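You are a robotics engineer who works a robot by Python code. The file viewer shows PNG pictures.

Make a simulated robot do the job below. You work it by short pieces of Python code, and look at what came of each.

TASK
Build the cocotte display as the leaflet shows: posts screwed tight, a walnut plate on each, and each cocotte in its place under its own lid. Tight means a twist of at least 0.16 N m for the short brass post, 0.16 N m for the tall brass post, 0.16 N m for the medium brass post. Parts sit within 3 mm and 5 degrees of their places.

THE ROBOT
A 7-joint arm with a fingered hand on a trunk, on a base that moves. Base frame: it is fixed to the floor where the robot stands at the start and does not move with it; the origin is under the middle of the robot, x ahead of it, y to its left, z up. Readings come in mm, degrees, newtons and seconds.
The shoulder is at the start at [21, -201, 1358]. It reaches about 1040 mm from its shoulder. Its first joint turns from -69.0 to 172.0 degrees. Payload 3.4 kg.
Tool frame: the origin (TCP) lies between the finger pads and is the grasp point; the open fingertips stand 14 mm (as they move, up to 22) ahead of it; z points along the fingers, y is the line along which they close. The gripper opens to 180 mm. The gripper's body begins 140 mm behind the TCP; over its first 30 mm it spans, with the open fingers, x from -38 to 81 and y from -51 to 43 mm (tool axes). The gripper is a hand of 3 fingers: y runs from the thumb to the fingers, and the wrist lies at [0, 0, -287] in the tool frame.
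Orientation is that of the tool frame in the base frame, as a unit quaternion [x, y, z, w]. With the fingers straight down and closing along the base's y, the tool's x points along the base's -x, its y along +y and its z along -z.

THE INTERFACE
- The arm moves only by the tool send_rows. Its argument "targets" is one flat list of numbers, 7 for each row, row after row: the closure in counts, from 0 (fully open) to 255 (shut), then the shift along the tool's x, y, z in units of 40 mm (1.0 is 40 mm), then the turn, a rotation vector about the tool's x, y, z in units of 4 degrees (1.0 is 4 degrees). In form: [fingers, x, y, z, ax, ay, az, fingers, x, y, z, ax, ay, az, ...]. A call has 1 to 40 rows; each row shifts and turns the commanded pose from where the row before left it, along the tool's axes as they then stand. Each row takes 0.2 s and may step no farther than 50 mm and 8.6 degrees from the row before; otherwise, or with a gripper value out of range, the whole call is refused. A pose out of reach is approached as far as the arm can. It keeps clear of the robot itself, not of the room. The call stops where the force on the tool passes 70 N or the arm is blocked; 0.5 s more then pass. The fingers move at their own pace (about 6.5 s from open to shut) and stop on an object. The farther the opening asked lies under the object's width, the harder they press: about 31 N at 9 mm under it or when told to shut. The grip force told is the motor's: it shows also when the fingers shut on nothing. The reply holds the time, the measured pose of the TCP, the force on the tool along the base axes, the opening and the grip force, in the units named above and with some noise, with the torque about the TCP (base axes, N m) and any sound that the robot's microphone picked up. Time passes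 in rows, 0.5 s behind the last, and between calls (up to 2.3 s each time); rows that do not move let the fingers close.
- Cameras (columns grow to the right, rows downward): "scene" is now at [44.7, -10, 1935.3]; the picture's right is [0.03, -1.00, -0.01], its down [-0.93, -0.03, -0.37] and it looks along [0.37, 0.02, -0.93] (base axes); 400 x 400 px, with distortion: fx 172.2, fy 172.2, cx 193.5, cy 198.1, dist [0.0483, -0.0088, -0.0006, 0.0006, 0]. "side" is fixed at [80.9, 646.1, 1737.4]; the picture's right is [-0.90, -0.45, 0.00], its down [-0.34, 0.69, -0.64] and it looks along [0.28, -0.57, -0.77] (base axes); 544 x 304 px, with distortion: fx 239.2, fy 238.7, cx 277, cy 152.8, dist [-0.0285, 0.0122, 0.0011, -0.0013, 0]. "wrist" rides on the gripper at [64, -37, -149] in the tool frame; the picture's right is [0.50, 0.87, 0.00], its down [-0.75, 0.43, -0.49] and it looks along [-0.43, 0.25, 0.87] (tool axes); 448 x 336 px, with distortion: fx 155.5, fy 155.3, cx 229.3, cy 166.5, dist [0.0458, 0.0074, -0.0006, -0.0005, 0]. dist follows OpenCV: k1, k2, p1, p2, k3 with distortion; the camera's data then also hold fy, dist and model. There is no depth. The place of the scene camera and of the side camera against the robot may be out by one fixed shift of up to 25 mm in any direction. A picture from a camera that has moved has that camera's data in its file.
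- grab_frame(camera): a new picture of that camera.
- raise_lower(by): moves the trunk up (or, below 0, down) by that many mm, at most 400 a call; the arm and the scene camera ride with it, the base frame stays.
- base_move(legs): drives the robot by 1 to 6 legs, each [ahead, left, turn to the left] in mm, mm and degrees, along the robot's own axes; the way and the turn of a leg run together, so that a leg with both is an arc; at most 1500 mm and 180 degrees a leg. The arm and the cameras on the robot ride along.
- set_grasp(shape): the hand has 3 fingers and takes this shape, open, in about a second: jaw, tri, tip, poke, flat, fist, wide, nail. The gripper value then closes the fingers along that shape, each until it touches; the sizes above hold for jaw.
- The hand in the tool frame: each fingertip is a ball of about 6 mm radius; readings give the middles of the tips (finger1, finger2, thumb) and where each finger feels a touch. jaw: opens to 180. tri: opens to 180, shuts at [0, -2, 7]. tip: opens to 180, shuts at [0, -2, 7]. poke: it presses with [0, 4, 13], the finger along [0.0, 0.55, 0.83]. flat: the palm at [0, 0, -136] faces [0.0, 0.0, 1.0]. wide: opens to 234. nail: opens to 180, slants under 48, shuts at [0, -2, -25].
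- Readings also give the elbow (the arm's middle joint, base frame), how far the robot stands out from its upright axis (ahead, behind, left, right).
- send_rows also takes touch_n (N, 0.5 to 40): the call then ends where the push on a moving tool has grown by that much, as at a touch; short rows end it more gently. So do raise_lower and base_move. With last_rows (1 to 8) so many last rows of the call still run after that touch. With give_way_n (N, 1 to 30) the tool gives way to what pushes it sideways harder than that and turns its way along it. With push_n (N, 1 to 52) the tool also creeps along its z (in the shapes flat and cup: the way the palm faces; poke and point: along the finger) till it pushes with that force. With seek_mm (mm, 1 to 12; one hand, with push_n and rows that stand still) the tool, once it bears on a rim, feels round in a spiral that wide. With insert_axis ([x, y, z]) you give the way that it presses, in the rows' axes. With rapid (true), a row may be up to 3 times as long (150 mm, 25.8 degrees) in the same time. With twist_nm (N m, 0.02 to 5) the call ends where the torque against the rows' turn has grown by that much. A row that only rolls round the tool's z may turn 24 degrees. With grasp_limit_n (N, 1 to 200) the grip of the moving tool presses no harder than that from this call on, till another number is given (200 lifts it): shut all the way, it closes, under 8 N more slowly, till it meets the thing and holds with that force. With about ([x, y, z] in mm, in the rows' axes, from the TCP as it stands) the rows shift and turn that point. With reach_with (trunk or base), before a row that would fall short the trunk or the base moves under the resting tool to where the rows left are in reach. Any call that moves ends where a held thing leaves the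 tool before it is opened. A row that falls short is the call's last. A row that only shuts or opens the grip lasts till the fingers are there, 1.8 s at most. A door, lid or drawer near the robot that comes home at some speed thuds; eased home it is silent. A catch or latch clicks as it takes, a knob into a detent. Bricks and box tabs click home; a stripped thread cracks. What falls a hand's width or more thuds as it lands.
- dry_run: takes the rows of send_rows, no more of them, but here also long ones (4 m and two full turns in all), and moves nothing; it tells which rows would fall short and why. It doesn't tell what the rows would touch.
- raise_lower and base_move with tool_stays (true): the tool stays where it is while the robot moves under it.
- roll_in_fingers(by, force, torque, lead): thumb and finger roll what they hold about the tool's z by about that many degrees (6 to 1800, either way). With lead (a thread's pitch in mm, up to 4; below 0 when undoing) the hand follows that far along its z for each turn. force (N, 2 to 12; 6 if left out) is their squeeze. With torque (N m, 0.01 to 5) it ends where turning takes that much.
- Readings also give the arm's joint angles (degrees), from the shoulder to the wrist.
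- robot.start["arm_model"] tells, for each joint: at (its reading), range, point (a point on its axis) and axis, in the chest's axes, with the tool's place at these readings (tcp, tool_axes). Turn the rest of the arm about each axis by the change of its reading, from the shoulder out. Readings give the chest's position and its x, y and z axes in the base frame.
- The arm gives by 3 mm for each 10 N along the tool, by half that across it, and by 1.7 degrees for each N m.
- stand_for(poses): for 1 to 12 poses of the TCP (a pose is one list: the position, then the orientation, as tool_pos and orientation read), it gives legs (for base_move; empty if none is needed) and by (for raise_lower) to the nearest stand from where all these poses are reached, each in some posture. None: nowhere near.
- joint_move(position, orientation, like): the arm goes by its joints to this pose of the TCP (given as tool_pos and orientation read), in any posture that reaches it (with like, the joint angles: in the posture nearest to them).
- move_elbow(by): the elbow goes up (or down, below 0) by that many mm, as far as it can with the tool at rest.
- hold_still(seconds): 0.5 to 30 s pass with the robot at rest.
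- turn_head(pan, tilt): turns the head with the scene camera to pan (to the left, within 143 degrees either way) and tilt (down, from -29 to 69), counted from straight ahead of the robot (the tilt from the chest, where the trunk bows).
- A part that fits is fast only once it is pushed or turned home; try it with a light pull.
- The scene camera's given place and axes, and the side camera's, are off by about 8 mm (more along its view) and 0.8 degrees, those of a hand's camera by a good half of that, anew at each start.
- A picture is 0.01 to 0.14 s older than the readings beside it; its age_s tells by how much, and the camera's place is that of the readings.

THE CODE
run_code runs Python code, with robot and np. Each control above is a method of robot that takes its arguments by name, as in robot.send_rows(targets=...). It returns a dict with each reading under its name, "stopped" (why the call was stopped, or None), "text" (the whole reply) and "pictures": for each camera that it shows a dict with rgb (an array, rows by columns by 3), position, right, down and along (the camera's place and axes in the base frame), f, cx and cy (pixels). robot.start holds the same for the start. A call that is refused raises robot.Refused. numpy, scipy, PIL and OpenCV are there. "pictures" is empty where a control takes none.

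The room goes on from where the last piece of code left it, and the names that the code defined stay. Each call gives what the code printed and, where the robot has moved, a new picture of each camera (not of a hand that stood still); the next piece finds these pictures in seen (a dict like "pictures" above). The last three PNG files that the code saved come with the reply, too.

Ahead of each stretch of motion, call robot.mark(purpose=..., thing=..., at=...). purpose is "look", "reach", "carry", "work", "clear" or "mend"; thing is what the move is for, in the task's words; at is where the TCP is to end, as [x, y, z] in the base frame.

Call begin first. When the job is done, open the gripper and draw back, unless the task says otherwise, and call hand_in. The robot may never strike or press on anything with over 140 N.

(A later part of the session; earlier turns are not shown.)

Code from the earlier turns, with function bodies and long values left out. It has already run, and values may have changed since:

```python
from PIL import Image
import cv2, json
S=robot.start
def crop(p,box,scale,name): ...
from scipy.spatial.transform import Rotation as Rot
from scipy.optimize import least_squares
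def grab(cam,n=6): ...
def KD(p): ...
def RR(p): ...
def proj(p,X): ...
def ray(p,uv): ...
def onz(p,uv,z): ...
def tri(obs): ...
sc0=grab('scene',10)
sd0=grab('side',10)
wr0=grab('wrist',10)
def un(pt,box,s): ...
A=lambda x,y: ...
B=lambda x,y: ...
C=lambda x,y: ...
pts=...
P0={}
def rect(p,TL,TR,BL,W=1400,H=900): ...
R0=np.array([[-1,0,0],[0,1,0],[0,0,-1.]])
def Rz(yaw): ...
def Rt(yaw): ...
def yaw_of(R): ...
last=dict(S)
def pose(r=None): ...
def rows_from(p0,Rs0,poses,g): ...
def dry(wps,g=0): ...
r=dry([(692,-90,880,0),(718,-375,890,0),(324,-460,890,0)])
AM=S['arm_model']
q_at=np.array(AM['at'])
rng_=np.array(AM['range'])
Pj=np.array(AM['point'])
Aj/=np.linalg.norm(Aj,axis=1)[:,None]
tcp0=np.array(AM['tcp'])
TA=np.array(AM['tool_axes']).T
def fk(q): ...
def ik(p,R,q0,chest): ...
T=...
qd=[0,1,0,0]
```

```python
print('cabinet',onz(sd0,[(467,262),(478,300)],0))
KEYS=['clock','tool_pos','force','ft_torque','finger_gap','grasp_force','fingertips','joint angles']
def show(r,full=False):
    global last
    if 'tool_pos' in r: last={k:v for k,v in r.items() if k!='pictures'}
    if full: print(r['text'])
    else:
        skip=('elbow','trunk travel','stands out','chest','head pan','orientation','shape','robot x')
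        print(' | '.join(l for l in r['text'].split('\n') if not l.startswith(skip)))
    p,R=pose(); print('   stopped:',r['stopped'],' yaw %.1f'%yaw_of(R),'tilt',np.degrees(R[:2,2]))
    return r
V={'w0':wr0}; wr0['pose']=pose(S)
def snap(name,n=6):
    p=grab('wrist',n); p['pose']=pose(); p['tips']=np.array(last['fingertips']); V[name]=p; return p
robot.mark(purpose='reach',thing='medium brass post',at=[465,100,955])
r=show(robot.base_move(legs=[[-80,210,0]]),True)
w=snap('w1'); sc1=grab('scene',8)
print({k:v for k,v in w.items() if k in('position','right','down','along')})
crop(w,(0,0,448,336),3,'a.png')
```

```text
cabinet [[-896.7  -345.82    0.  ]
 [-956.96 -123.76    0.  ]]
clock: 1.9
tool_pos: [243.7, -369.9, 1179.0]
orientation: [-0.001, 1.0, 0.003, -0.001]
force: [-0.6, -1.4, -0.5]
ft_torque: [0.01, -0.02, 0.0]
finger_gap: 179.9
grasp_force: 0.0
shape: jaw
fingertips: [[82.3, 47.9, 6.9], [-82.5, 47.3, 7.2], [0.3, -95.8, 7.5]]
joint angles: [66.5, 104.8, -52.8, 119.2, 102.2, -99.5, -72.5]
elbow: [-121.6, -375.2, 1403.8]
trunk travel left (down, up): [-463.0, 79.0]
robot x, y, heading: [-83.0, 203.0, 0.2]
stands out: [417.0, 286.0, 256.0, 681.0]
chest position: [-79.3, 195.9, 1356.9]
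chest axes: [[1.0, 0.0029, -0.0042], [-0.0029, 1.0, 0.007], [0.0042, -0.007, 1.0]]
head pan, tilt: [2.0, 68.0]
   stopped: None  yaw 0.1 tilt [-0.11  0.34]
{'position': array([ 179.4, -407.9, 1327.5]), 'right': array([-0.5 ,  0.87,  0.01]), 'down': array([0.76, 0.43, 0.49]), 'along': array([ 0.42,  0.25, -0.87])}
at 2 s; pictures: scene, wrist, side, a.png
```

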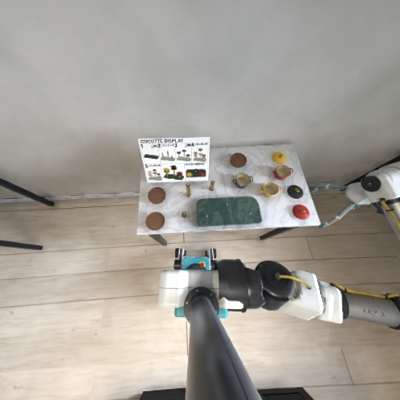

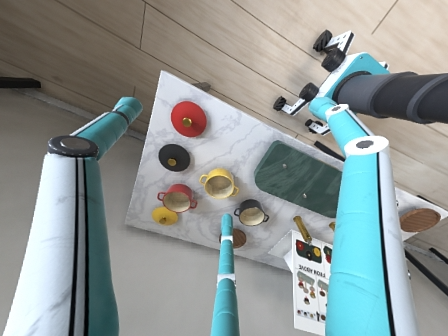

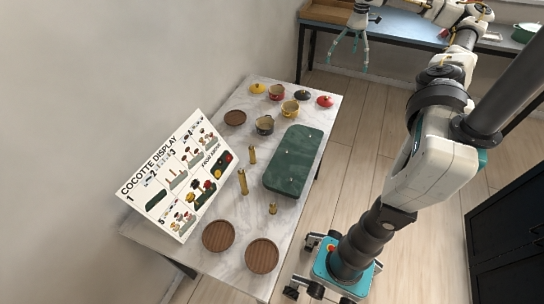

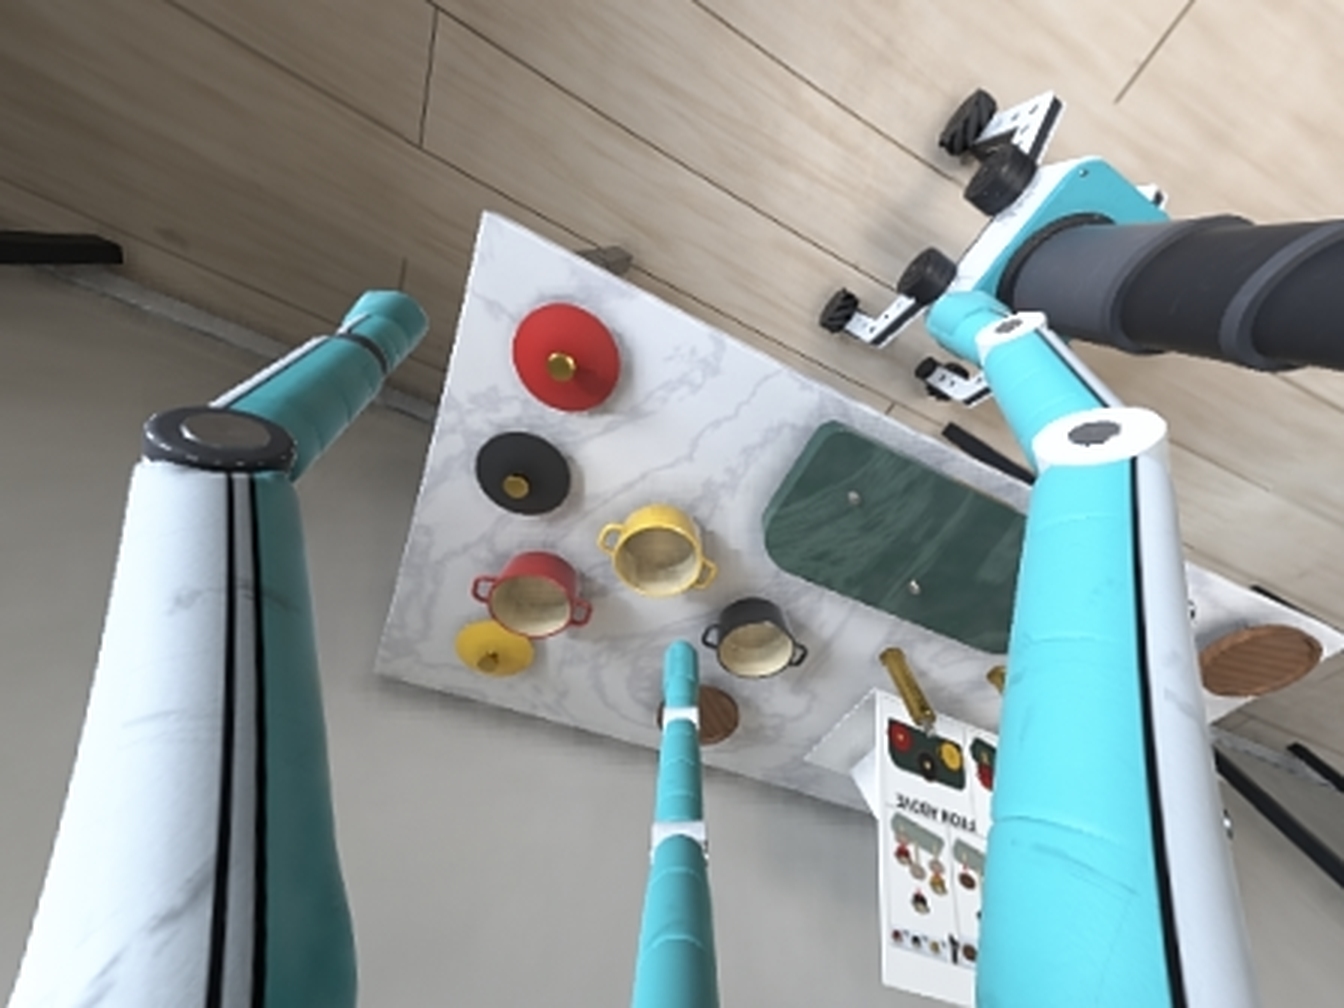

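```python
from scipy.ndimage import gaussian_filter1d
G={'g':0.0}
def cnt(gap): return float(np.clip(255*(1-gap/180),0,255))
def cur_yaw():
    # unwrapped with the help of joint 7
    y=yaw_of(pose()[1]); j7=last['joint angles'][6]
    return y+360*np.round(((-j7-30)-y)/360)
def plan(wps,vmax=40,wmax=8.0,acc=12,rnd=25,tilt=None,start=None):
    p,R=start or pose(); y0=cur_yaw(); y0+= (yaw_of(R)-y0+180)%360-180
    W=np.array([[*p,y0]]+[list(w) for w in wps],float); k=vmax/wmax
    d=np.maximum(np.linalg.norm(np.diff(W[:,:3],axis=0),axis=1),abs(np.diff(W[:,3]))*k)+1e-6
    s=np.r_[0,np.cumsum(d)]; N=int(s[-1]*2)+20; ss=np.linspace(0,s[-1],N)
    Q=np.stack([np.interp(ss,s,W[:,i]) for i in range(4)],1)
    if len(wps)>1 and rnd>0:
        sg=rnd/2/(ss[1]); pad=min(N-1,int(4*sg))
        E=np.r_[2*Q[0]-Q[pad:0:-1],Q,2*Q[-1]-Q[-2:-pad-2:-1]]
        Q2=gaussian_filter1d(E,sg,axis=0,mode='nearest')[pad:pad+N]; Q2[0]=Q[0];Q2[-1]=Q[-1];Q=Q2
    d=np.maximum(np.linalg.norm(np.diff(Q[:,:3],axis=0),axis=1),abs(np.diff(Q[:,3]))*k); s=np.r_[0,np.cumsum(d)]; L=s[-1]
    n=1
    while True:
        i=np.arange(n); v=np.minimum(np.minimum((i+.7)*acc,(n-i-.4)*acc),vmax)
        if v.sum()>=L: break
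        n+=1
    u=np.cumsum(v)/v.sum(); out=[]
    e0=Rot.from_matrix(R@Rt(y0).T).as_rotvec(); e1=np.zeros(3) if tilt is None else np.radians([*tilt,0])
    for ui in u:
        q=[np.interp(ui*L,s,Q[:,i]) for i in range(4)]
        out.append((np.array(q[:3]),Rot.from_rotvec(e0*(1-ui)+e1*ui).as_matrix()@Rt(q[3])))
    return p,R,out
def go(wps,g=None,vmax=40,wmax=8.0,acc=12,rnd=25,tilt=None,start=None,check=True,**kw):
    p,R,ps=plan(wps,vmax,wmax,acc,rnd,tilt,start)
    if g is not None: G['g']=g
    rows=rows_from(p,R,ps,G['g'])
    assert len(ps)<=40,len(ps)
    if check:
        t=robot.dry_run(targets=rows)['text']
        if not t.startswith('every row'): print(t); raise RuntimeError('reach')
    r=robot.send_rows(targets=rows,**kw); G['cmd']=ps[-1]; print('rows',len(ps),'aim',ps[-1][0]); return show(r)
r=go([(335,-150,1045,0)],g=cnt(110))
w=snap('w2'); crop(w,(0,0,448,336),3,'a.png')
```

```text
rows 10 aim [ 335. -150. 1045.]
clock: 5.1 | tool_pos: [333.6, -146.7, 1047.7] | force: [0.0, -0.2, -0.6] | ft_torque: [0.01, -0.03, -0.04] | finger_gap: 109.7 | grasp_force: 0.0 | fingertips: [[52.9, 30.9, 7.9], [-52.9, 31.3, 7.7], [0.5, -60.9, 7.2]] | joint angles: [57.2, 77.5, -57.7, 132.9, 84.8, -94.8, -36.8] | joints allow a turn about the tool's z of: [210.0, -130.0]
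   stopped: None  yaw 0.0 tilt [-0.11  0.  ]
at 5 s; pictures: scene, wrist, side, a.png
```

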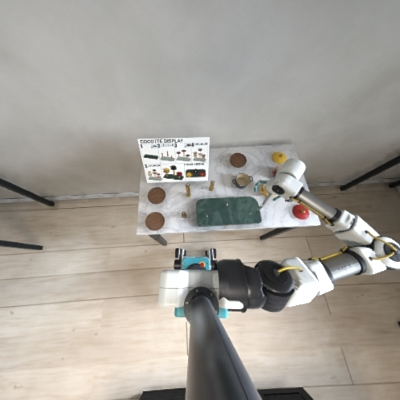

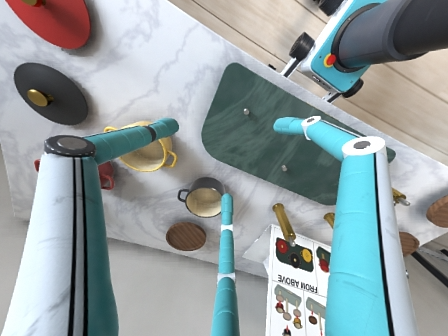

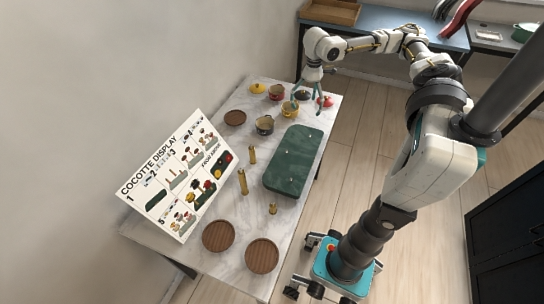

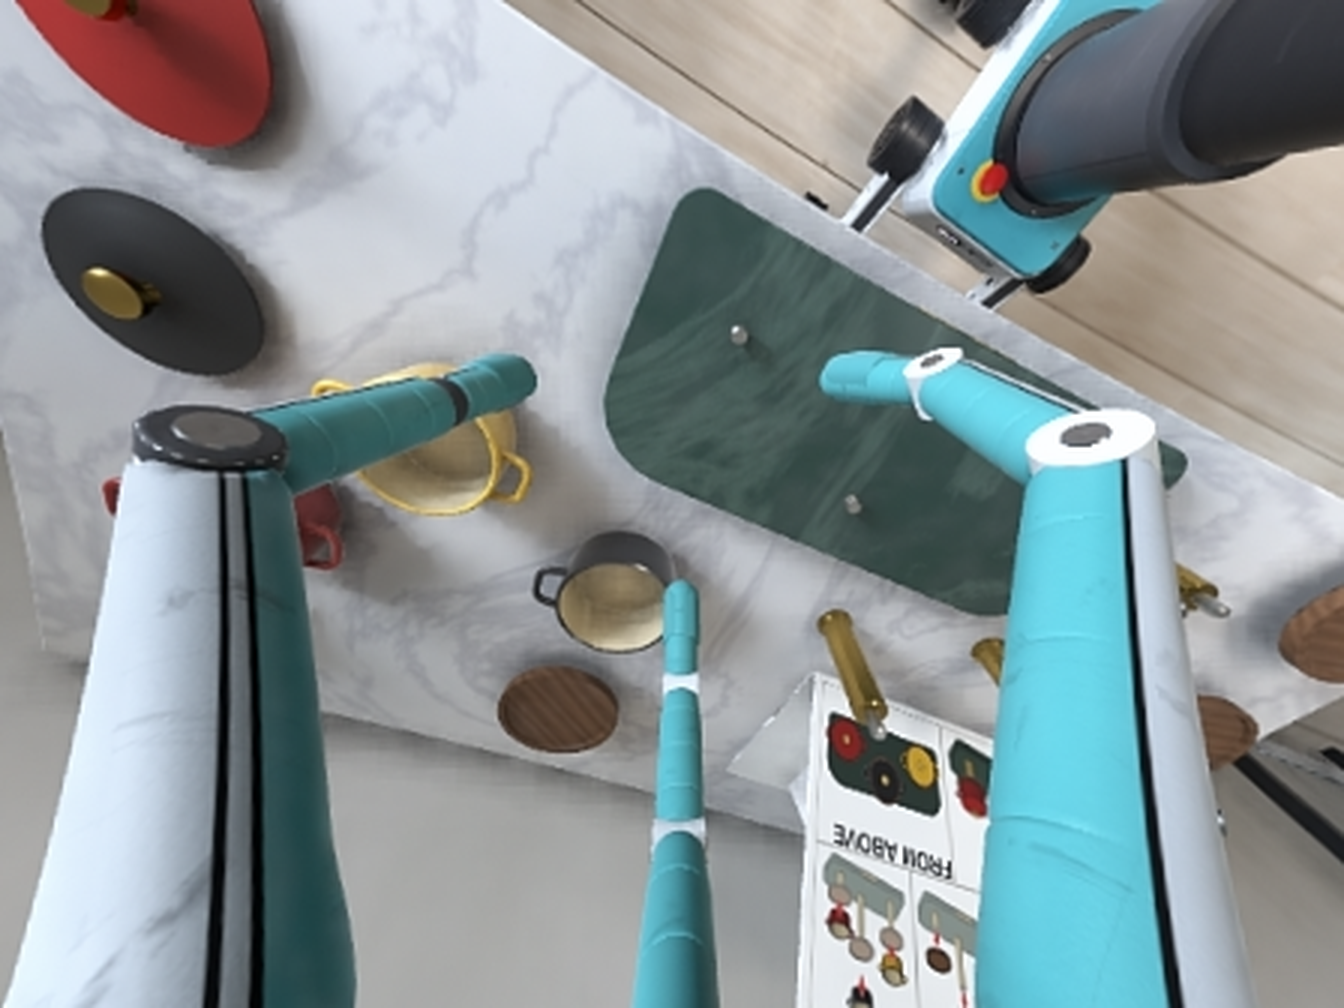

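```python
r=go([(415,20,1035,5)],g=cnt(70))
w=snap('w3'); crop(w,(0,0,448,336),3,'a.png')
Image.fromarray(rect(w,P0['lfTL'],P0['lfTR'],P0['lfBL'])).save('b.png')
```

```text
rows 8 aim [ 415.   20. 1035.]
clock: 7.2 | tool_pos: [414.6, 22.5, 1033.4] | force: [-0.3, -0.4, 0.6] | ft_torque: [0.0, -0.01, 0.0] | finger_gap: 69.5 | grasp_force: 0.1 | fingertips: [[35.8, 21.0, 8.1], [-35.6, 20.2, 7.6], [0.3, -42.5, 7.4]] | joint angles: [64.7, 48.1, -65.4, 122.0, 78.0, -103.5, -25.8] | joints allow a turn about the tool's z of: [200.0, -140.0]
   stopped: None  yaw 4.9 tilt [-0.21 -0.35]
at 7 s; pictures: scene, wrist, side, a.png, b.png
```

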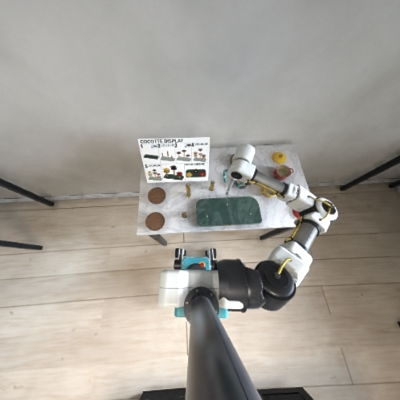

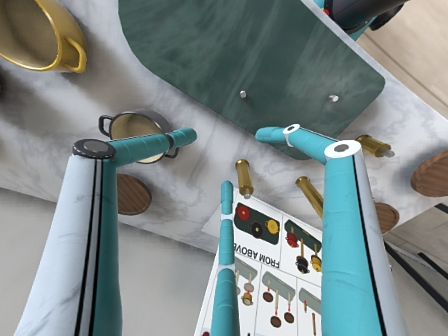

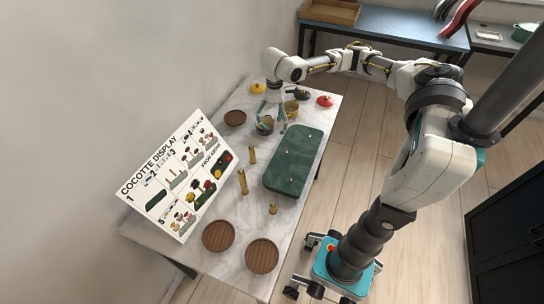

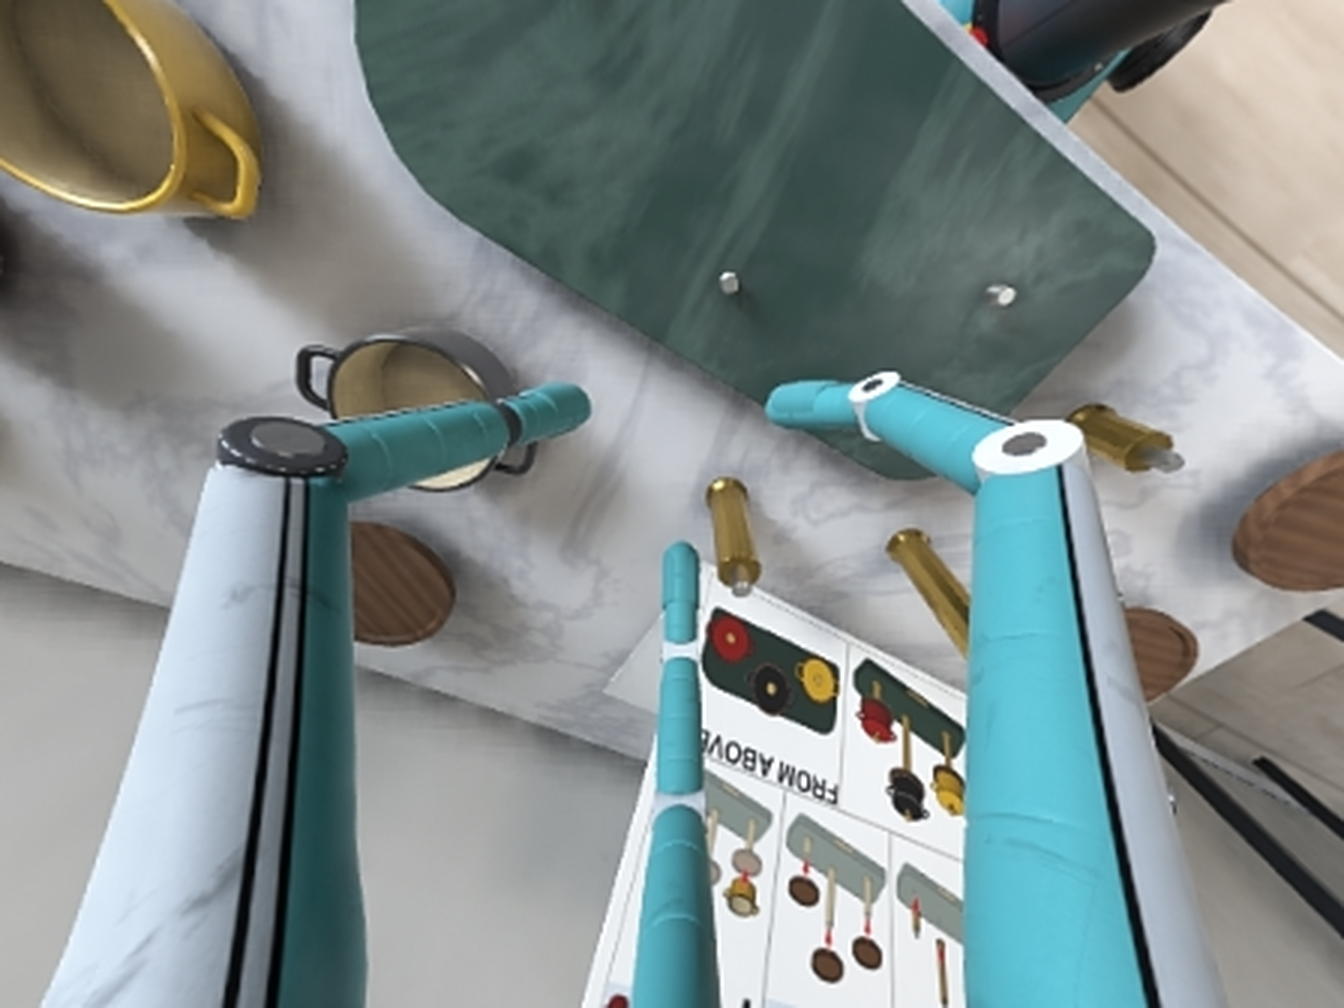

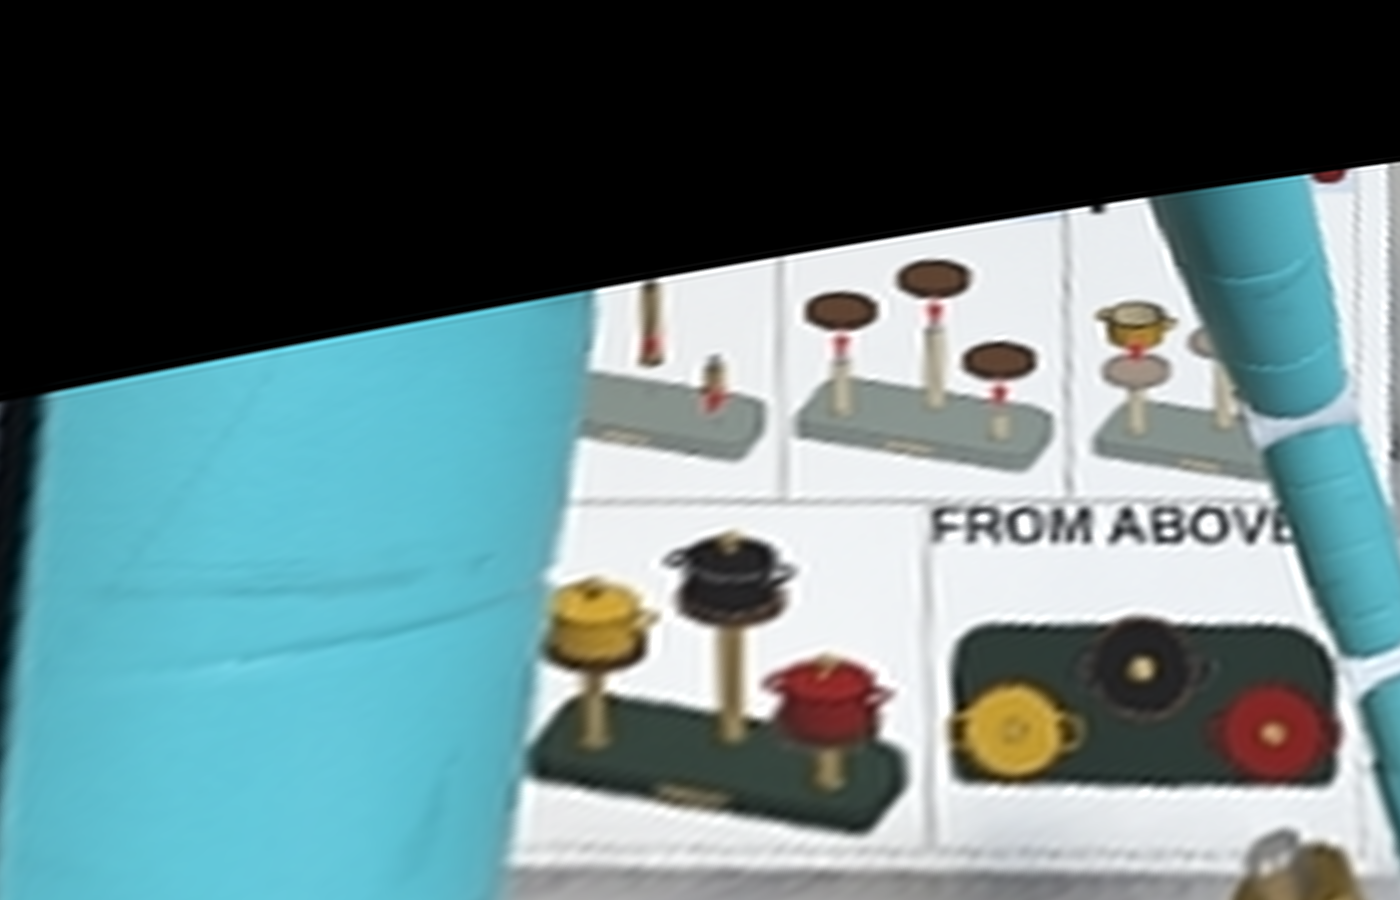

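```python
from PIL import ImageDraw
def tiles(items,name,half=20,s=10,cols=4):
    # items: (pic,center_uv,[overlay uv arrays],label)
    n=len(items); rows=(n+cols-1)//cols; W=2*half*s
    M=Image.new('RGB',(min(n,cols)*W,rows*W)); org=[]
    for i,(p,c,ov,lab) in enumerate(items):
        x0,y0=int(round(c[0]))-half,int(round(c[1]))-half; org.append((x0,y0))
        im=Image.fromarray(p['rgb']).crop((x0,y0,x0+2*half,y0+2*half)).resize((W,W),Image.BICUBIC); d=ImageDraw.Draw(im)
        for j,o in enumerate(ov):
            o=np.atleast_2d(o); col=['red','blue','magenta','lime','orange','white'][j%6]; rr=2 if len(o)<5 else 0.8
            for u,v in o:
                x,y=(u-x0+.5)*s,(v-y0+.5)*s; d.ellipse((x-rr,y-rr,x+rr,y+rr),fill=col)
        d.text((3,3),lab,fill='yellow'); d.rectangle((0,0,W-1,W-1),outline='black')
        M.paste(im,((i%cols)*W,(i//cols)*W))
    M.save(name)
    def back(x,y):
        i=int(y//W)*cols+int(x//W); return np.array([org[i][0]+(x%W)/s-.5,org[i][1]+(y%W)/s-.5])
    return back
for k,p in V.items():
    t,R=p['pose']; print(k,R.T@(p['position']-t),np.round((RR(p)@R),4).tolist())
V['w0']['tips']=np.array(S['fingertips'])
def sphere(p,X,r):
    d=X-p['position']; d/=np.linalg.norm(d); a=np.cross(d,[0.3,0.5,1]); a/=np.linalg.norm(a); b=np.cross(d,a); t=np.linspace(0,2*np.pi,30)[:,None]
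    return proj(p,X+r*(np.cos(t)*a+np.sin(t)*b))
it=[]
for k in ['w1','w2','w3']:
    p=V[k]; t,R=p['pose']
    for j in range(3):
        X=t+R@p['tips'][j]; it.append((p,proj(p,X)[0],[sphere(p,X,6)],k+' tip%d'%j))
bk=tiles(it,'a.png',half=18,s=10,cols=3)
```

```text
w0 [  63.93  -37.13 -149.45] [[0.503, 0.8643, -0.0028], [-0.7536, 0.4369, -0.4911], [-0.4232, 0.2492, 0.8711]]
w1 [  64.67  -36.98 -148.6 ] [[0.4976, 0.8674, 0.0011], [-0.7556, 0.434, -0.4905], [-0.4259, 0.2432, 0.8713]]
w2 [  65.3   -36.1  -149.07] [[0.502, 0.8648, 0.0001], [-0.753, 0.4372, -0.4919], [-0.4254, 0.2467, 0.8708]]
w3 [  64.19  -37.14 -149.01] [[0.5008, 0.8656, 0.0008], [-0.753, 0.436, -0.493], [-0.427, 0.2462, 0.8701]]
at 7 s; pictures: a.png
```

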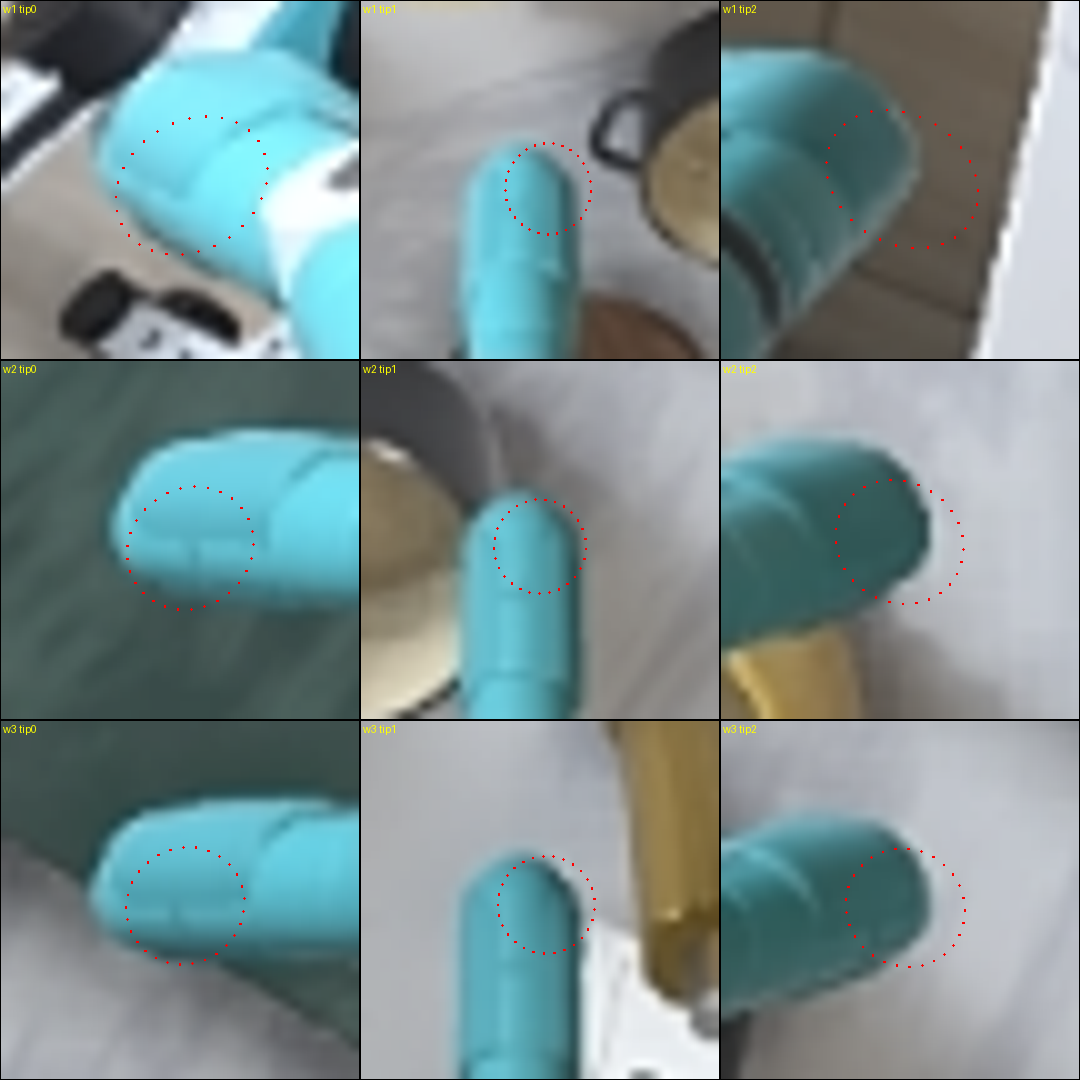

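```python
np.set_printoptions(precision=4)
for i in range(5):
    p=robot.grab_frame(camera='wrist')['pictures']['wrist']; print(p['position'],p['right'],p['along'])
np.set_printoptions(precision=2)
def ortho(p,z,x0=100,x1=900,y0=-620,y1=620,res=1.0,key='rgb'):
    xs=np.arange(x1,x0,-res); ys=np.arange(y1,y0,-res); Y,X=np.meshgrid(ys,xs)
    P=np.c_[X.ravel(),Y.ravel(),np.full(X.size,z)]; Xc=(P-p['position'])@RR(p).T
    m=fproj(p,P).reshape(*X.shape,2).astype(np.float32); m[(Xc[:,2]<10).reshape(X.shape)]=-10
    return cv2.remap(p[key],m[...,0],m[...,1],cv2.INTER_CUBIC),m
def cproj(p,Xc):
    x=Xc[:,0]/Xc[:,2]; y=Xc[:,1]/Xc[:,2]; k1,k2,p1,p2,k3=p['dist']; r2=x*x+y*y; f=1+k1*r2+k2*r2*r2
    return np.c_[p['f']*(x*f+2*p1*x*y+p2*(r2+2*x*x))+p['cx'],p['fy']*(y*f+p1*(r2+2*y*y)+2*p2*x*y)+p['cy']]
def fproj(p,X): return cproj(p,(np.atleast_2d(np.array(X,float))-p['position'])@RR(p).T)
proj=fproj
ims=[ortho(V[k],865,res=1.6)[0] for k in ['w0','w1','w2','w3']]
Image.fromarray(np.r_[np.hstack(ims[:2]),np.hstack(ims[2:])]).save('a.png')
```

```text
[ 354.4  -19.1 1182.9] [-0.5733  0.8194 -0.0037] [ 0.401   0.2766 -0.8733]
[ 354.4  -19.1 1182.9] [-0.5733  0.8194 -0.0037] [ 0.401   0.2766 -0.8733]
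[ 354.4  -19.1 1182.9] [-0.5733  0.8194 -0.0037] [ 0.401   0.2766 -0.8733]
[ 354.4  -19.1 1182.9] [-0.5733  0.8194 -0.0037] [ 0.401   0.2766 -0.8733]
[ 354.4  -19.1 1182.9] [-0.5733  0.8194 -0.0037] [ 0.401   0.2766 -0.8733]
at 7 s; pictures: a.png
```

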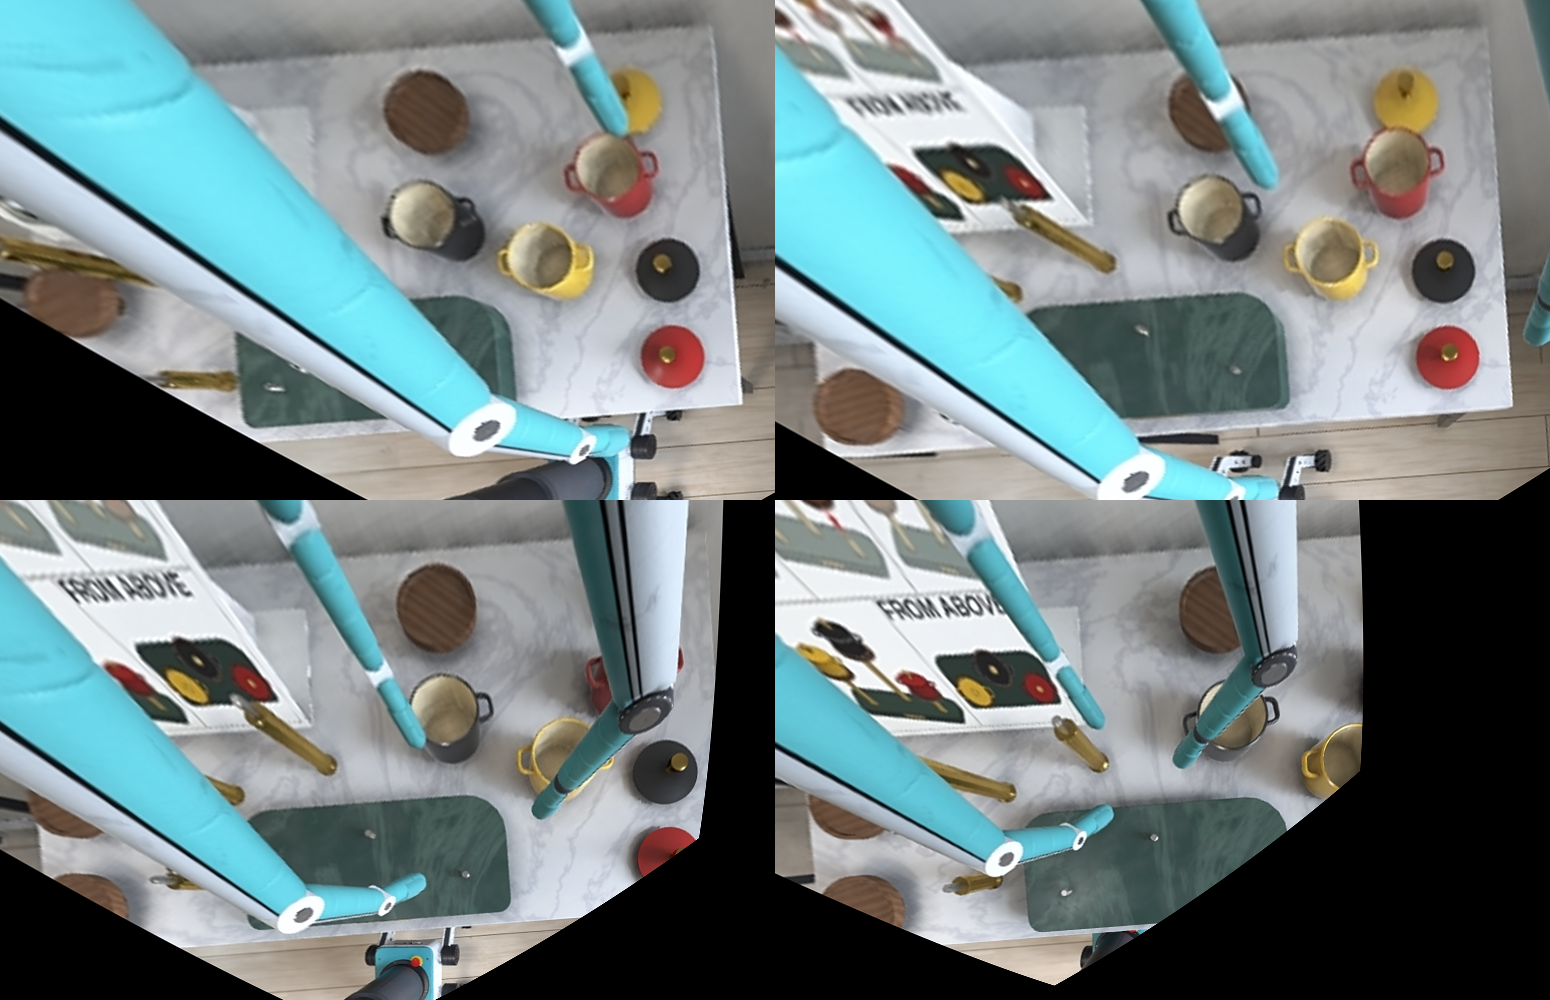

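```python
CT=np.array([64.35,-37.15,-149.05]); a_=np.radians(29.46)
CR=np.array([[.5,np.sqrt(.75),0],[-np.sqrt(.75)*np.cos(a_),.5*np.cos(a_),-np.sin(a_)],[-np.sqrt(.75)*np.sin(a_),.5*np.sin(a_),np.cos(a_)]])
def ortn(M): u,_,vt=np.linalg.svd(M); return u@vt
def toolpose(p):
    R=ortn(RR(p)).T@CR; return p['position']-R@CT,R
HE=np.zeros(6); DV={}; ZP=[865.,888.]
def cam(k,he=None,dv=None):
    p=V[k]; he=HE if he is None else he; dv=DV.get(k,np.zeros(6)) if dv is None else dv
    if 'tp' not in p: p['tp']=toolpose(p)
    t,R=p['tp']; t=t+dv[:3]; R=Rot.from_rotvec(np.radians(dv[3:])).as_matrix()@R
    M=Rot.from_rotvec(np.radians(he[3:])).as_matrix()@CR@R.T
    q=dict(p); q.update(position=t+R@(CT+he[:3]),right=M[0],down=M[1],along=M[2],tp=(t,R)); return q
def masks(p):
    hsv=cv2.cvtColor(p['rgb'],cv2.COLOR_RGB2HSV).astype(int); h,s,v=hsv[...,0],hsv[...,1],hsv[...,2]
    fing=((h>=86)&(h<=100)&(s>70)).astype(np.uint8); fing=cv2.morphologyEx(fing,cv2.MORPH_OPEN,np.ones((3,3)))
    cv2.fillPoly(fing,[np.array([(5,336),(42,135),(120,135),(130,336)]),np.array([(318,336),(318,135),(392,135),(420,336)])],1)
    fing=cv2.dilate(fing,np.ones((5,5)))>0
    return [(s<45)&(v>85)&(v<235)&~fing,(h>60)&(h<90)&(s>35)&(v<150)&~fing]
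def prep(k,pl):
    p=cam(k); res=1.5
    p['g']=np.log(p['f32'].mean(2)+5).astype(np.float32); o,m=ortho(p,ZP[pl],res=res,key='g')
    mk=cv2.remap(masks(p)[pl].astype(np.uint8),m[...,0],m[...,1],cv2.INTER_NEAREST)
    poly=np.zeros_like(mk); cs=np.array([(262,-555),(160,550),(480,575),(520,110),(790,110),(843,-505)]); cv2.fillPoly(poly,[np.c_[(620-cs[:,1])/res,(900-cs[:,0])/res].astype(np.int32)],1)
    mk=cv2.erode(mk*poly,np.ones((5,5))).astype(np.float32)
    gb=lambda a,s:cv2.GaussianBlur(a,(0,0),s)
    hp=(gb(o*mk,1.0)/(gb(mk,1.0)+1e-6)-gb(o*mk,4)/(gb(mk,4)+1e-6))*mk
    return hp,mk,m
PRE={}; MT={}
def match(a,b,pl,h=12,sr=8):
    for k in(a,b):
        if (k,pl) not in PRE: PRE[k,pl]=prep(k,pl)
    A_,ma,ua=PRE[a,pl]; B_,mb,ub=PRE[b,pl]; ok=cv2.blur(ma*mb,(2*h+1,2*h+1)); out=[]
    for y in range(h+sr,A_.shape[0]-h-sr-1,14):
        for x in range(h+sr,A_.shape[1]-h-sr-1,14):
            if ok[y,x]<0.9: continue
            c=cv2.matchTemplate(B_[y-h-sr:y+h+sr+1,x-h-sr:x+h+sr+1],A_[y-h:y+h+1,x-h:x+h+1],cv2.TM_CCOEFF_NORMED)
            j,i=np.unravel_index(c.argmax(),c.shape)
            if c[j,i]<0.72 or min(i,j)==0 or max(i,j)==2*sr: continue
            n=c[j-1:j+2,i-1:i+2]; g=np.array([n[1,2]-n[1,0],n[2,1]-n[0,1]])/2; xy=(n[2,2]+n[0,0]-n[0,2]-n[2,0])/4
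            H=np.array([[n[1,2]+n[1,0]-2*n[1,1],xy],[xy,n[2,1]+n[0,1]-2*n[1,1]]])
            if np.linalg.eigvalsh(-H)[0]<0.04: continue
            d=-np.linalg.solve(H,g); xb,yb=x+i-sr+d[0],y+j-sr+d[1]
            out.append([*ua[y,x],*[cv2.getRectSubPix(np.ascontiguousarray(ub[y-20:y+20,x-20:x+20,c_]),(1,1),(float(xb-x+20),float(yb-y+20)))[0,0] for c_ in(0,1)]])
    return np.array(out)
def matchall(keys):
    for i,a in enumerate(keys):
        for b in keys[i+1:]:
            for pl in(0,1):
                if (a,b,pl) not in MT: MT[a,b,pl]=match(a,b,pl)
TIPOBS=[(np.array([-82.8,47.8,7.2]),bk(519,188)),(np.array([-53.1,30.7,7.6]),bk(519,536)),(np.array([-35.7,20.6,7.7]),bk(519,900))]
def BA(keys,sp=0.4,sa=0.06):
    global HE,ZP
    matchall(keys); prs=[(k,m) for k,m in MT.items() if len(m)>2 and k[0] in keys and k[1] in keys]
    nr={}
    for k,m in prs:
        K,D=KD(V[k[0]]); n=cv2.undistortPointsIter(m[:,None,:2].astype(float),K,D,None,None,(3,100,1e-9))[:,0]; nr[k]=np.c_[n,np.ones(len(n))]
    def f(x):
        he=x[:6]; cs={k:cam(k,he,x[8+6*i:14+6*i]) for i,k in enumerate(keys)}; r=[]
        for k,m in prs:
            a,b,pl=k; d=nr[k]@RR(cs[a]); X=cs[a]['position']+d*((x[6+pl]-cs[a]['position'][2])/d[:,2])[:,None]
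            e=(fproj(cs[b],X)-m[:,2:])/0.4; e=e/(1+(e**2).sum(1,keepdims=True)/4)**.4; r.append(e.ravel())
        M=Rot.from_rotvec(np.radians(he[3:])).as_matrix()@CR
        rt=[(cproj(V['w0'],((X-CT-he[:3])@M.T)[None])[0]-uv)/[.3,1.5] for X,uv in TIPOBS]
        return np.r_[np.concatenate(r),np.concatenate(rt),he[:3]/4,he[3:]/.5,(x[8:].reshape(-1,6)/[sp,sp,sp,sa,sa,sa]).ravel()]
    x0=np.r_[HE,ZP,np.concatenate([DV.get(k,np.zeros(6)) for k in keys])]
    s=least_squares(f,x0,x_scale='jac',max_nfev=40); x=s.x; HE=x[:6]; ZP=list(x[6:8])
    for i,k in enumerate(keys): DV[k]=x[8+6*i:14+6*i]
    sd=np.sqrt(np.diag(np.linalg.inv(s.jac.T@s.jac)))
    print('n',sum(len(m) for k,m in prs),'rms',np.sqrt(np.mean(s.fun**2)),'HE',HE,'ZP',np.array(ZP),'sd',sd[:8])
    for k in keys: print(' ',k,DV[k])
BA(['w0','w1','w2','w3']); PRE.clear(); MT.clear(); BA(['w0','w1','w2','w3']); print({k:len(m) for k,m in MT.items()})
it=[]
for nm,ks in [('studR',['w1','w2']),('studM',['w1','w2','w3']),('studL',['w0','w3']),('medTop',['w2','w3'])]:
    for k in ks: it.append((V[k],proj(cam(k),P0[nm])[0],[],k+nm))
for k in['w1','w2','w3']: it.append((V[k],proj(cam(k),[470,100,868])[0],[],k+'medBot'))
bk=tiles(it,'a.png',half=12,s=14,cols=4)
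```

```text
n 218 rms 0.4978863267830576 HE [-1.98  3.74  0.78 -0.42 -0.45 -0.13] ZP [850.6  883.03] sd [2.24 1.23 2.93 0.07 0.05 0.07 3.03 3.03]
  w0 [ 0.13 -0.43 -0.26 -0.05  0.01 -0.1 ]
  w1 [-0.28  0.92  0.32  0.02 -0.04  0.14]
  w2 [ 0.63 -0.65  0.07 -0.   -0.02 -0.  ]
  w3 [-0.48  0.17 -0.13  0.03  0.06 -0.04]
n 269 rms 0.5194308100470953 HE [-1.96  3.81  0.82 -0.42 -0.43 -0.13] ZP [850.24 883.1 ] sd [2.24 1.23 2.93 0.06 0.05 0.07 3.02 3.02]
  w0 [ 0.14 -0.48 -0.22 -0.04  0.01 -0.12]
  w1 [-0.28  1.01  0.38  0.02 -0.03  0.15]
  w2 [ 0.68 -0.68 -0.04  0.01 -0.02  0.01]
  w3 [-0.53  0.14 -0.12  0.01  0.05 -0.04]
{('w0', 'w1', 0): 69, ('w0', 'w1', 1): 0, ('w0', 'w2', 0): 35, ('w0', 'w2', 1): 0, ('w0', 'w3', 0): 13, ('w0', 'w3', 1): 0, ('w1', 'w2', 0): 46, ('w1', 'w2', 1): 21, ('w1', 'w3', 0): 27, ('w1', 'w3', 1): 17, ('w2', 'w3', 0): 20, ('w2', 'w3', 1): 21}
at 7 s; pictures: a.png
```

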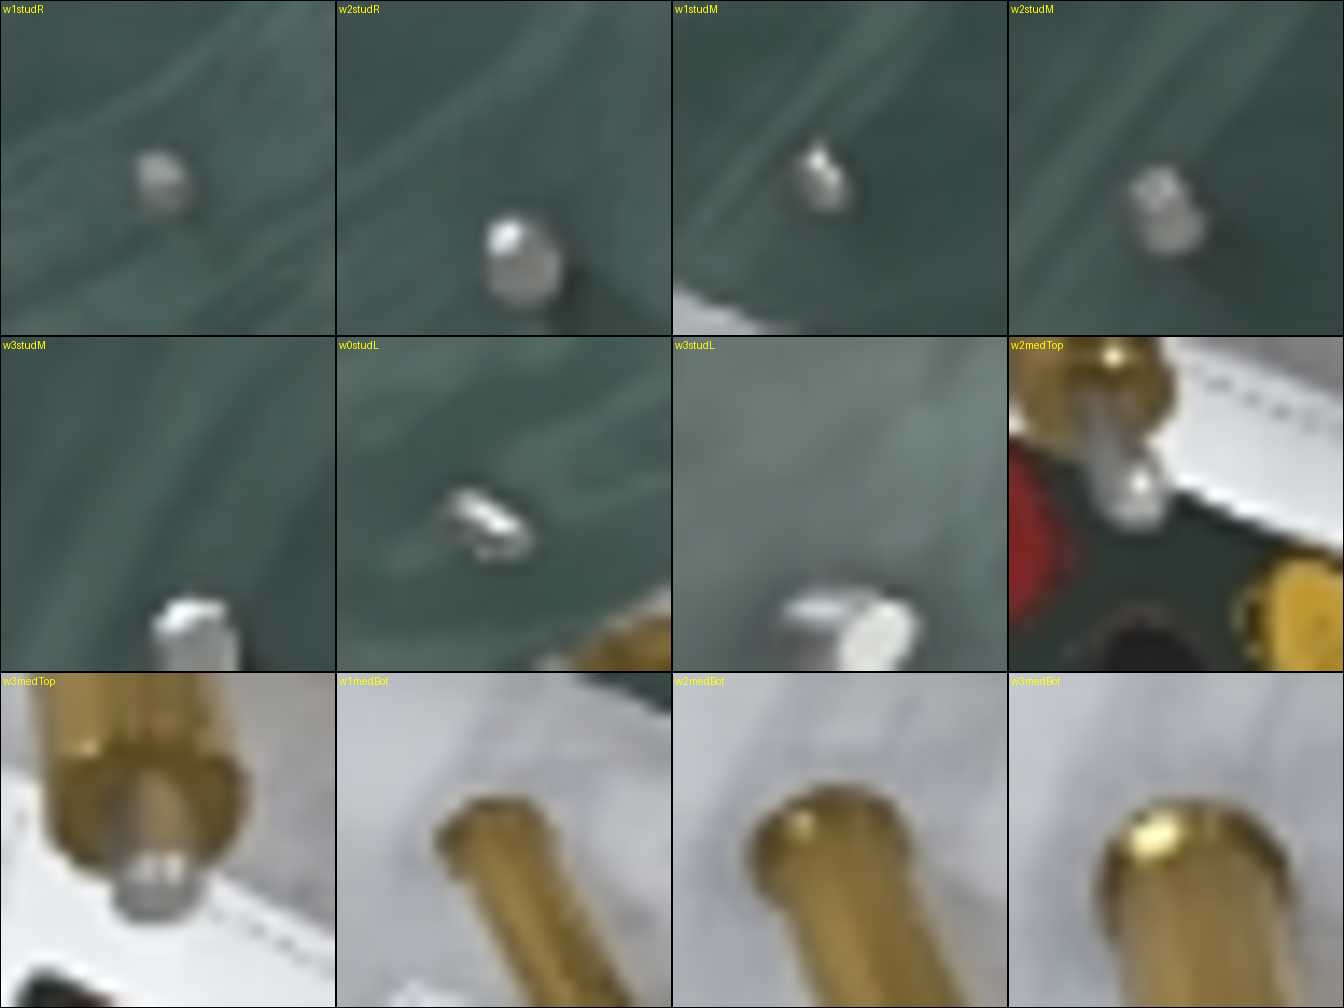

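```python
OB={'studR':[('w1',bk(167,188)),('w2',bk(526,268))],'studM':[('w1',bk(829,192)),('w2',bk(1170,224)),('w3',un((729.5,285),(0,0),3))],
'studL':[('w0',bk(508,538)),('w3',bk(878,638))],'medTop':[('w2',bk(1137,497)),('w3',bk(156,890))],'medBot':[('w1',bk(493,845)),('w2',bk(829,860)),('w3',bk(1192,893))]}
def triO(nm):
    X,e=tri([(cam(k),uv) for k,uv in OB[nm]]); print(nm,X,np.round(e,1).tolist()); return X
P={k:triO(k) for k in OB}
def circ(c,r,n=40,R=np.eye(3)):
    t=np.linspace(0,2*np.pi,n,endpoint=False); return np.array(c)+np.c_[r*np.cos(t),r*np.sin(t),0*t]@R.T
it=[]
for k in ['w1','w2','w3']:
    c=cam(k); x,y=P['medTop'][:2]; zt=P['medTop'][2]
    it.append((c,proj(c,[x,y,920])[0],[proj(c,circ([x,y,ZP[0]],15)),proj(c,circ([x,y,zt-16],12)),proj(c,circ([x,y,zt],4.5,16))],k))
tiles(it,'a.png',half=26,s=10,cols=3)
```

```text
studR [ 298.67 -124.08  890.35] [[-0.1, 0.0], [0.1, -0.1]]
studM [358.38  16.4  892.64] [[-0.1, -0.0], [0.0, 0.2], [0.2, -0.2]]
studL [276.75 147.05 893.2 ] [[0.1, -0.0], [-0.2, 0.1]]
medTop [481.81 112.05 967.78] [[-0.1, 0.1], [0.1, -0.1]]
medBot [482.94 111.82 853.39] [[0.1, -0.1], [-0.0, -0.0], [-0.2, 0.2]]
at 7 s; pictures: a.png
```

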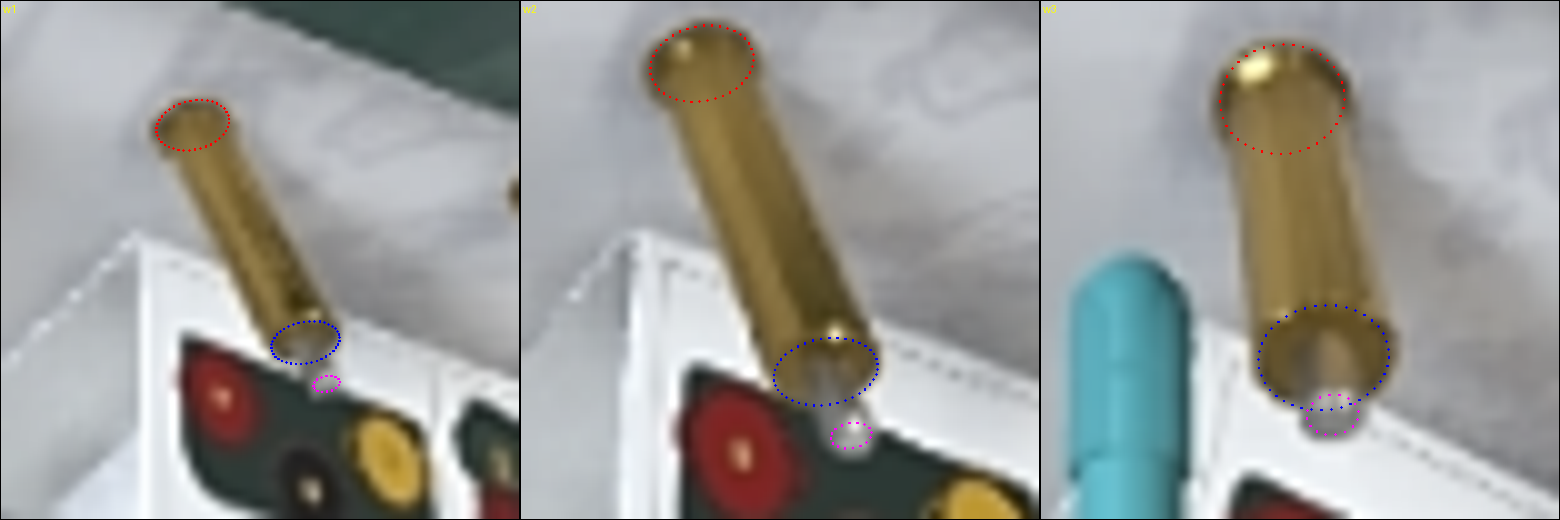

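```python
robot.mark(purpose='reach',thing='medium brass post',at=[482,112,940])
r=go([(470,96,1012,45),(482.3,112,992,60)],g=cnt(60),vmax=25,acc=8)
w=snap('w4'); BA(['w0','w1','w2','w3','w4'])
P.update({k:triO(k) for k in OB})
c=cam('w4'); print(c['tp'][0]); x,y,zt=P['medTop']
bk=tiles([(c,proj(c,[x,y,920])[0],[proj(c,circ([x,y,ZP[0]],16)),proj(c,circ([x,y,zt-18],13)),proj(c,circ([x,y,zt],4.5,16))],'w4')],'b.png',half=40,s=10)
crop(w,(0,0,448,336),3,'a.png')
```

```text
rows 10 aim [482.3 112.  992. ]
clock: 9.8 | tool_pos: [483.4, 111.8, 992.1] | force: [0.0, -0.6, -0.5] | ft_torque: [0.0, -0.02, -0.03] | finger_gap: 60.7 | grasp_force: 0.1 | fingertips: [[31.4, 18.7, 7.2], [-30.6, 18.1, 7.0], [-0.3, -38.0, 7.3]] | joint angles: [68.4, 32.9, -73.9, 105.1, 72.7, -98.2, -81.6] | joints allow a turn about the tool's z of: [260.0, -90.0]
   stopped: None  yaw 60.2 tilt [ 0.41 -0.03]
n 372 rms 0.5607599476778932 HE [-1.03  3.3  -0.46 -0.49 -0.41 -0.13] ZP [851.36 884.25] sd [0.61 0.35 1.68 0.05 0.05 0.06 1.73 1.73]
  w0 [ 0.13 -0.49 -0.19 -0.02 -0.   -0.1 ]
  w1 [-0.2   1.08  0.42  0.02 -0.03  0.17]
  w2 [ 0.59 -0.78 -0.28  0.03 -0.03  0.01]
  w3 [-0.65  0.04 -0.45  0.01  0.07 -0.05]
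  w4 [ 0.12  0.15  0.5  -0.03 -0.04 -0.04]
studR [ 297.41 -124.93  891.47] [[-0.1, 0.0], [0.1, -0.1]]
studM [357.08  15.46 893.67] [[-0.1, -0.0], [0.0, 0.2], [0.2, -0.2]]
studL [275.46 146.11 894.19] [[0.1, -0.0], [-0.2, 0.1]]
medTop [480.51 111.04 968.69] [[-0.1, 0.1], [0.1, -0.1]]
medBot [481.47 110.69 854.43] [[0.1, -0.1], [-0.0, -0.0], [-0.2, 0.1]]
[481.63 112.6  992.33]
at 10 s; pictures: scene, wrist, side, b.png, a.png
```

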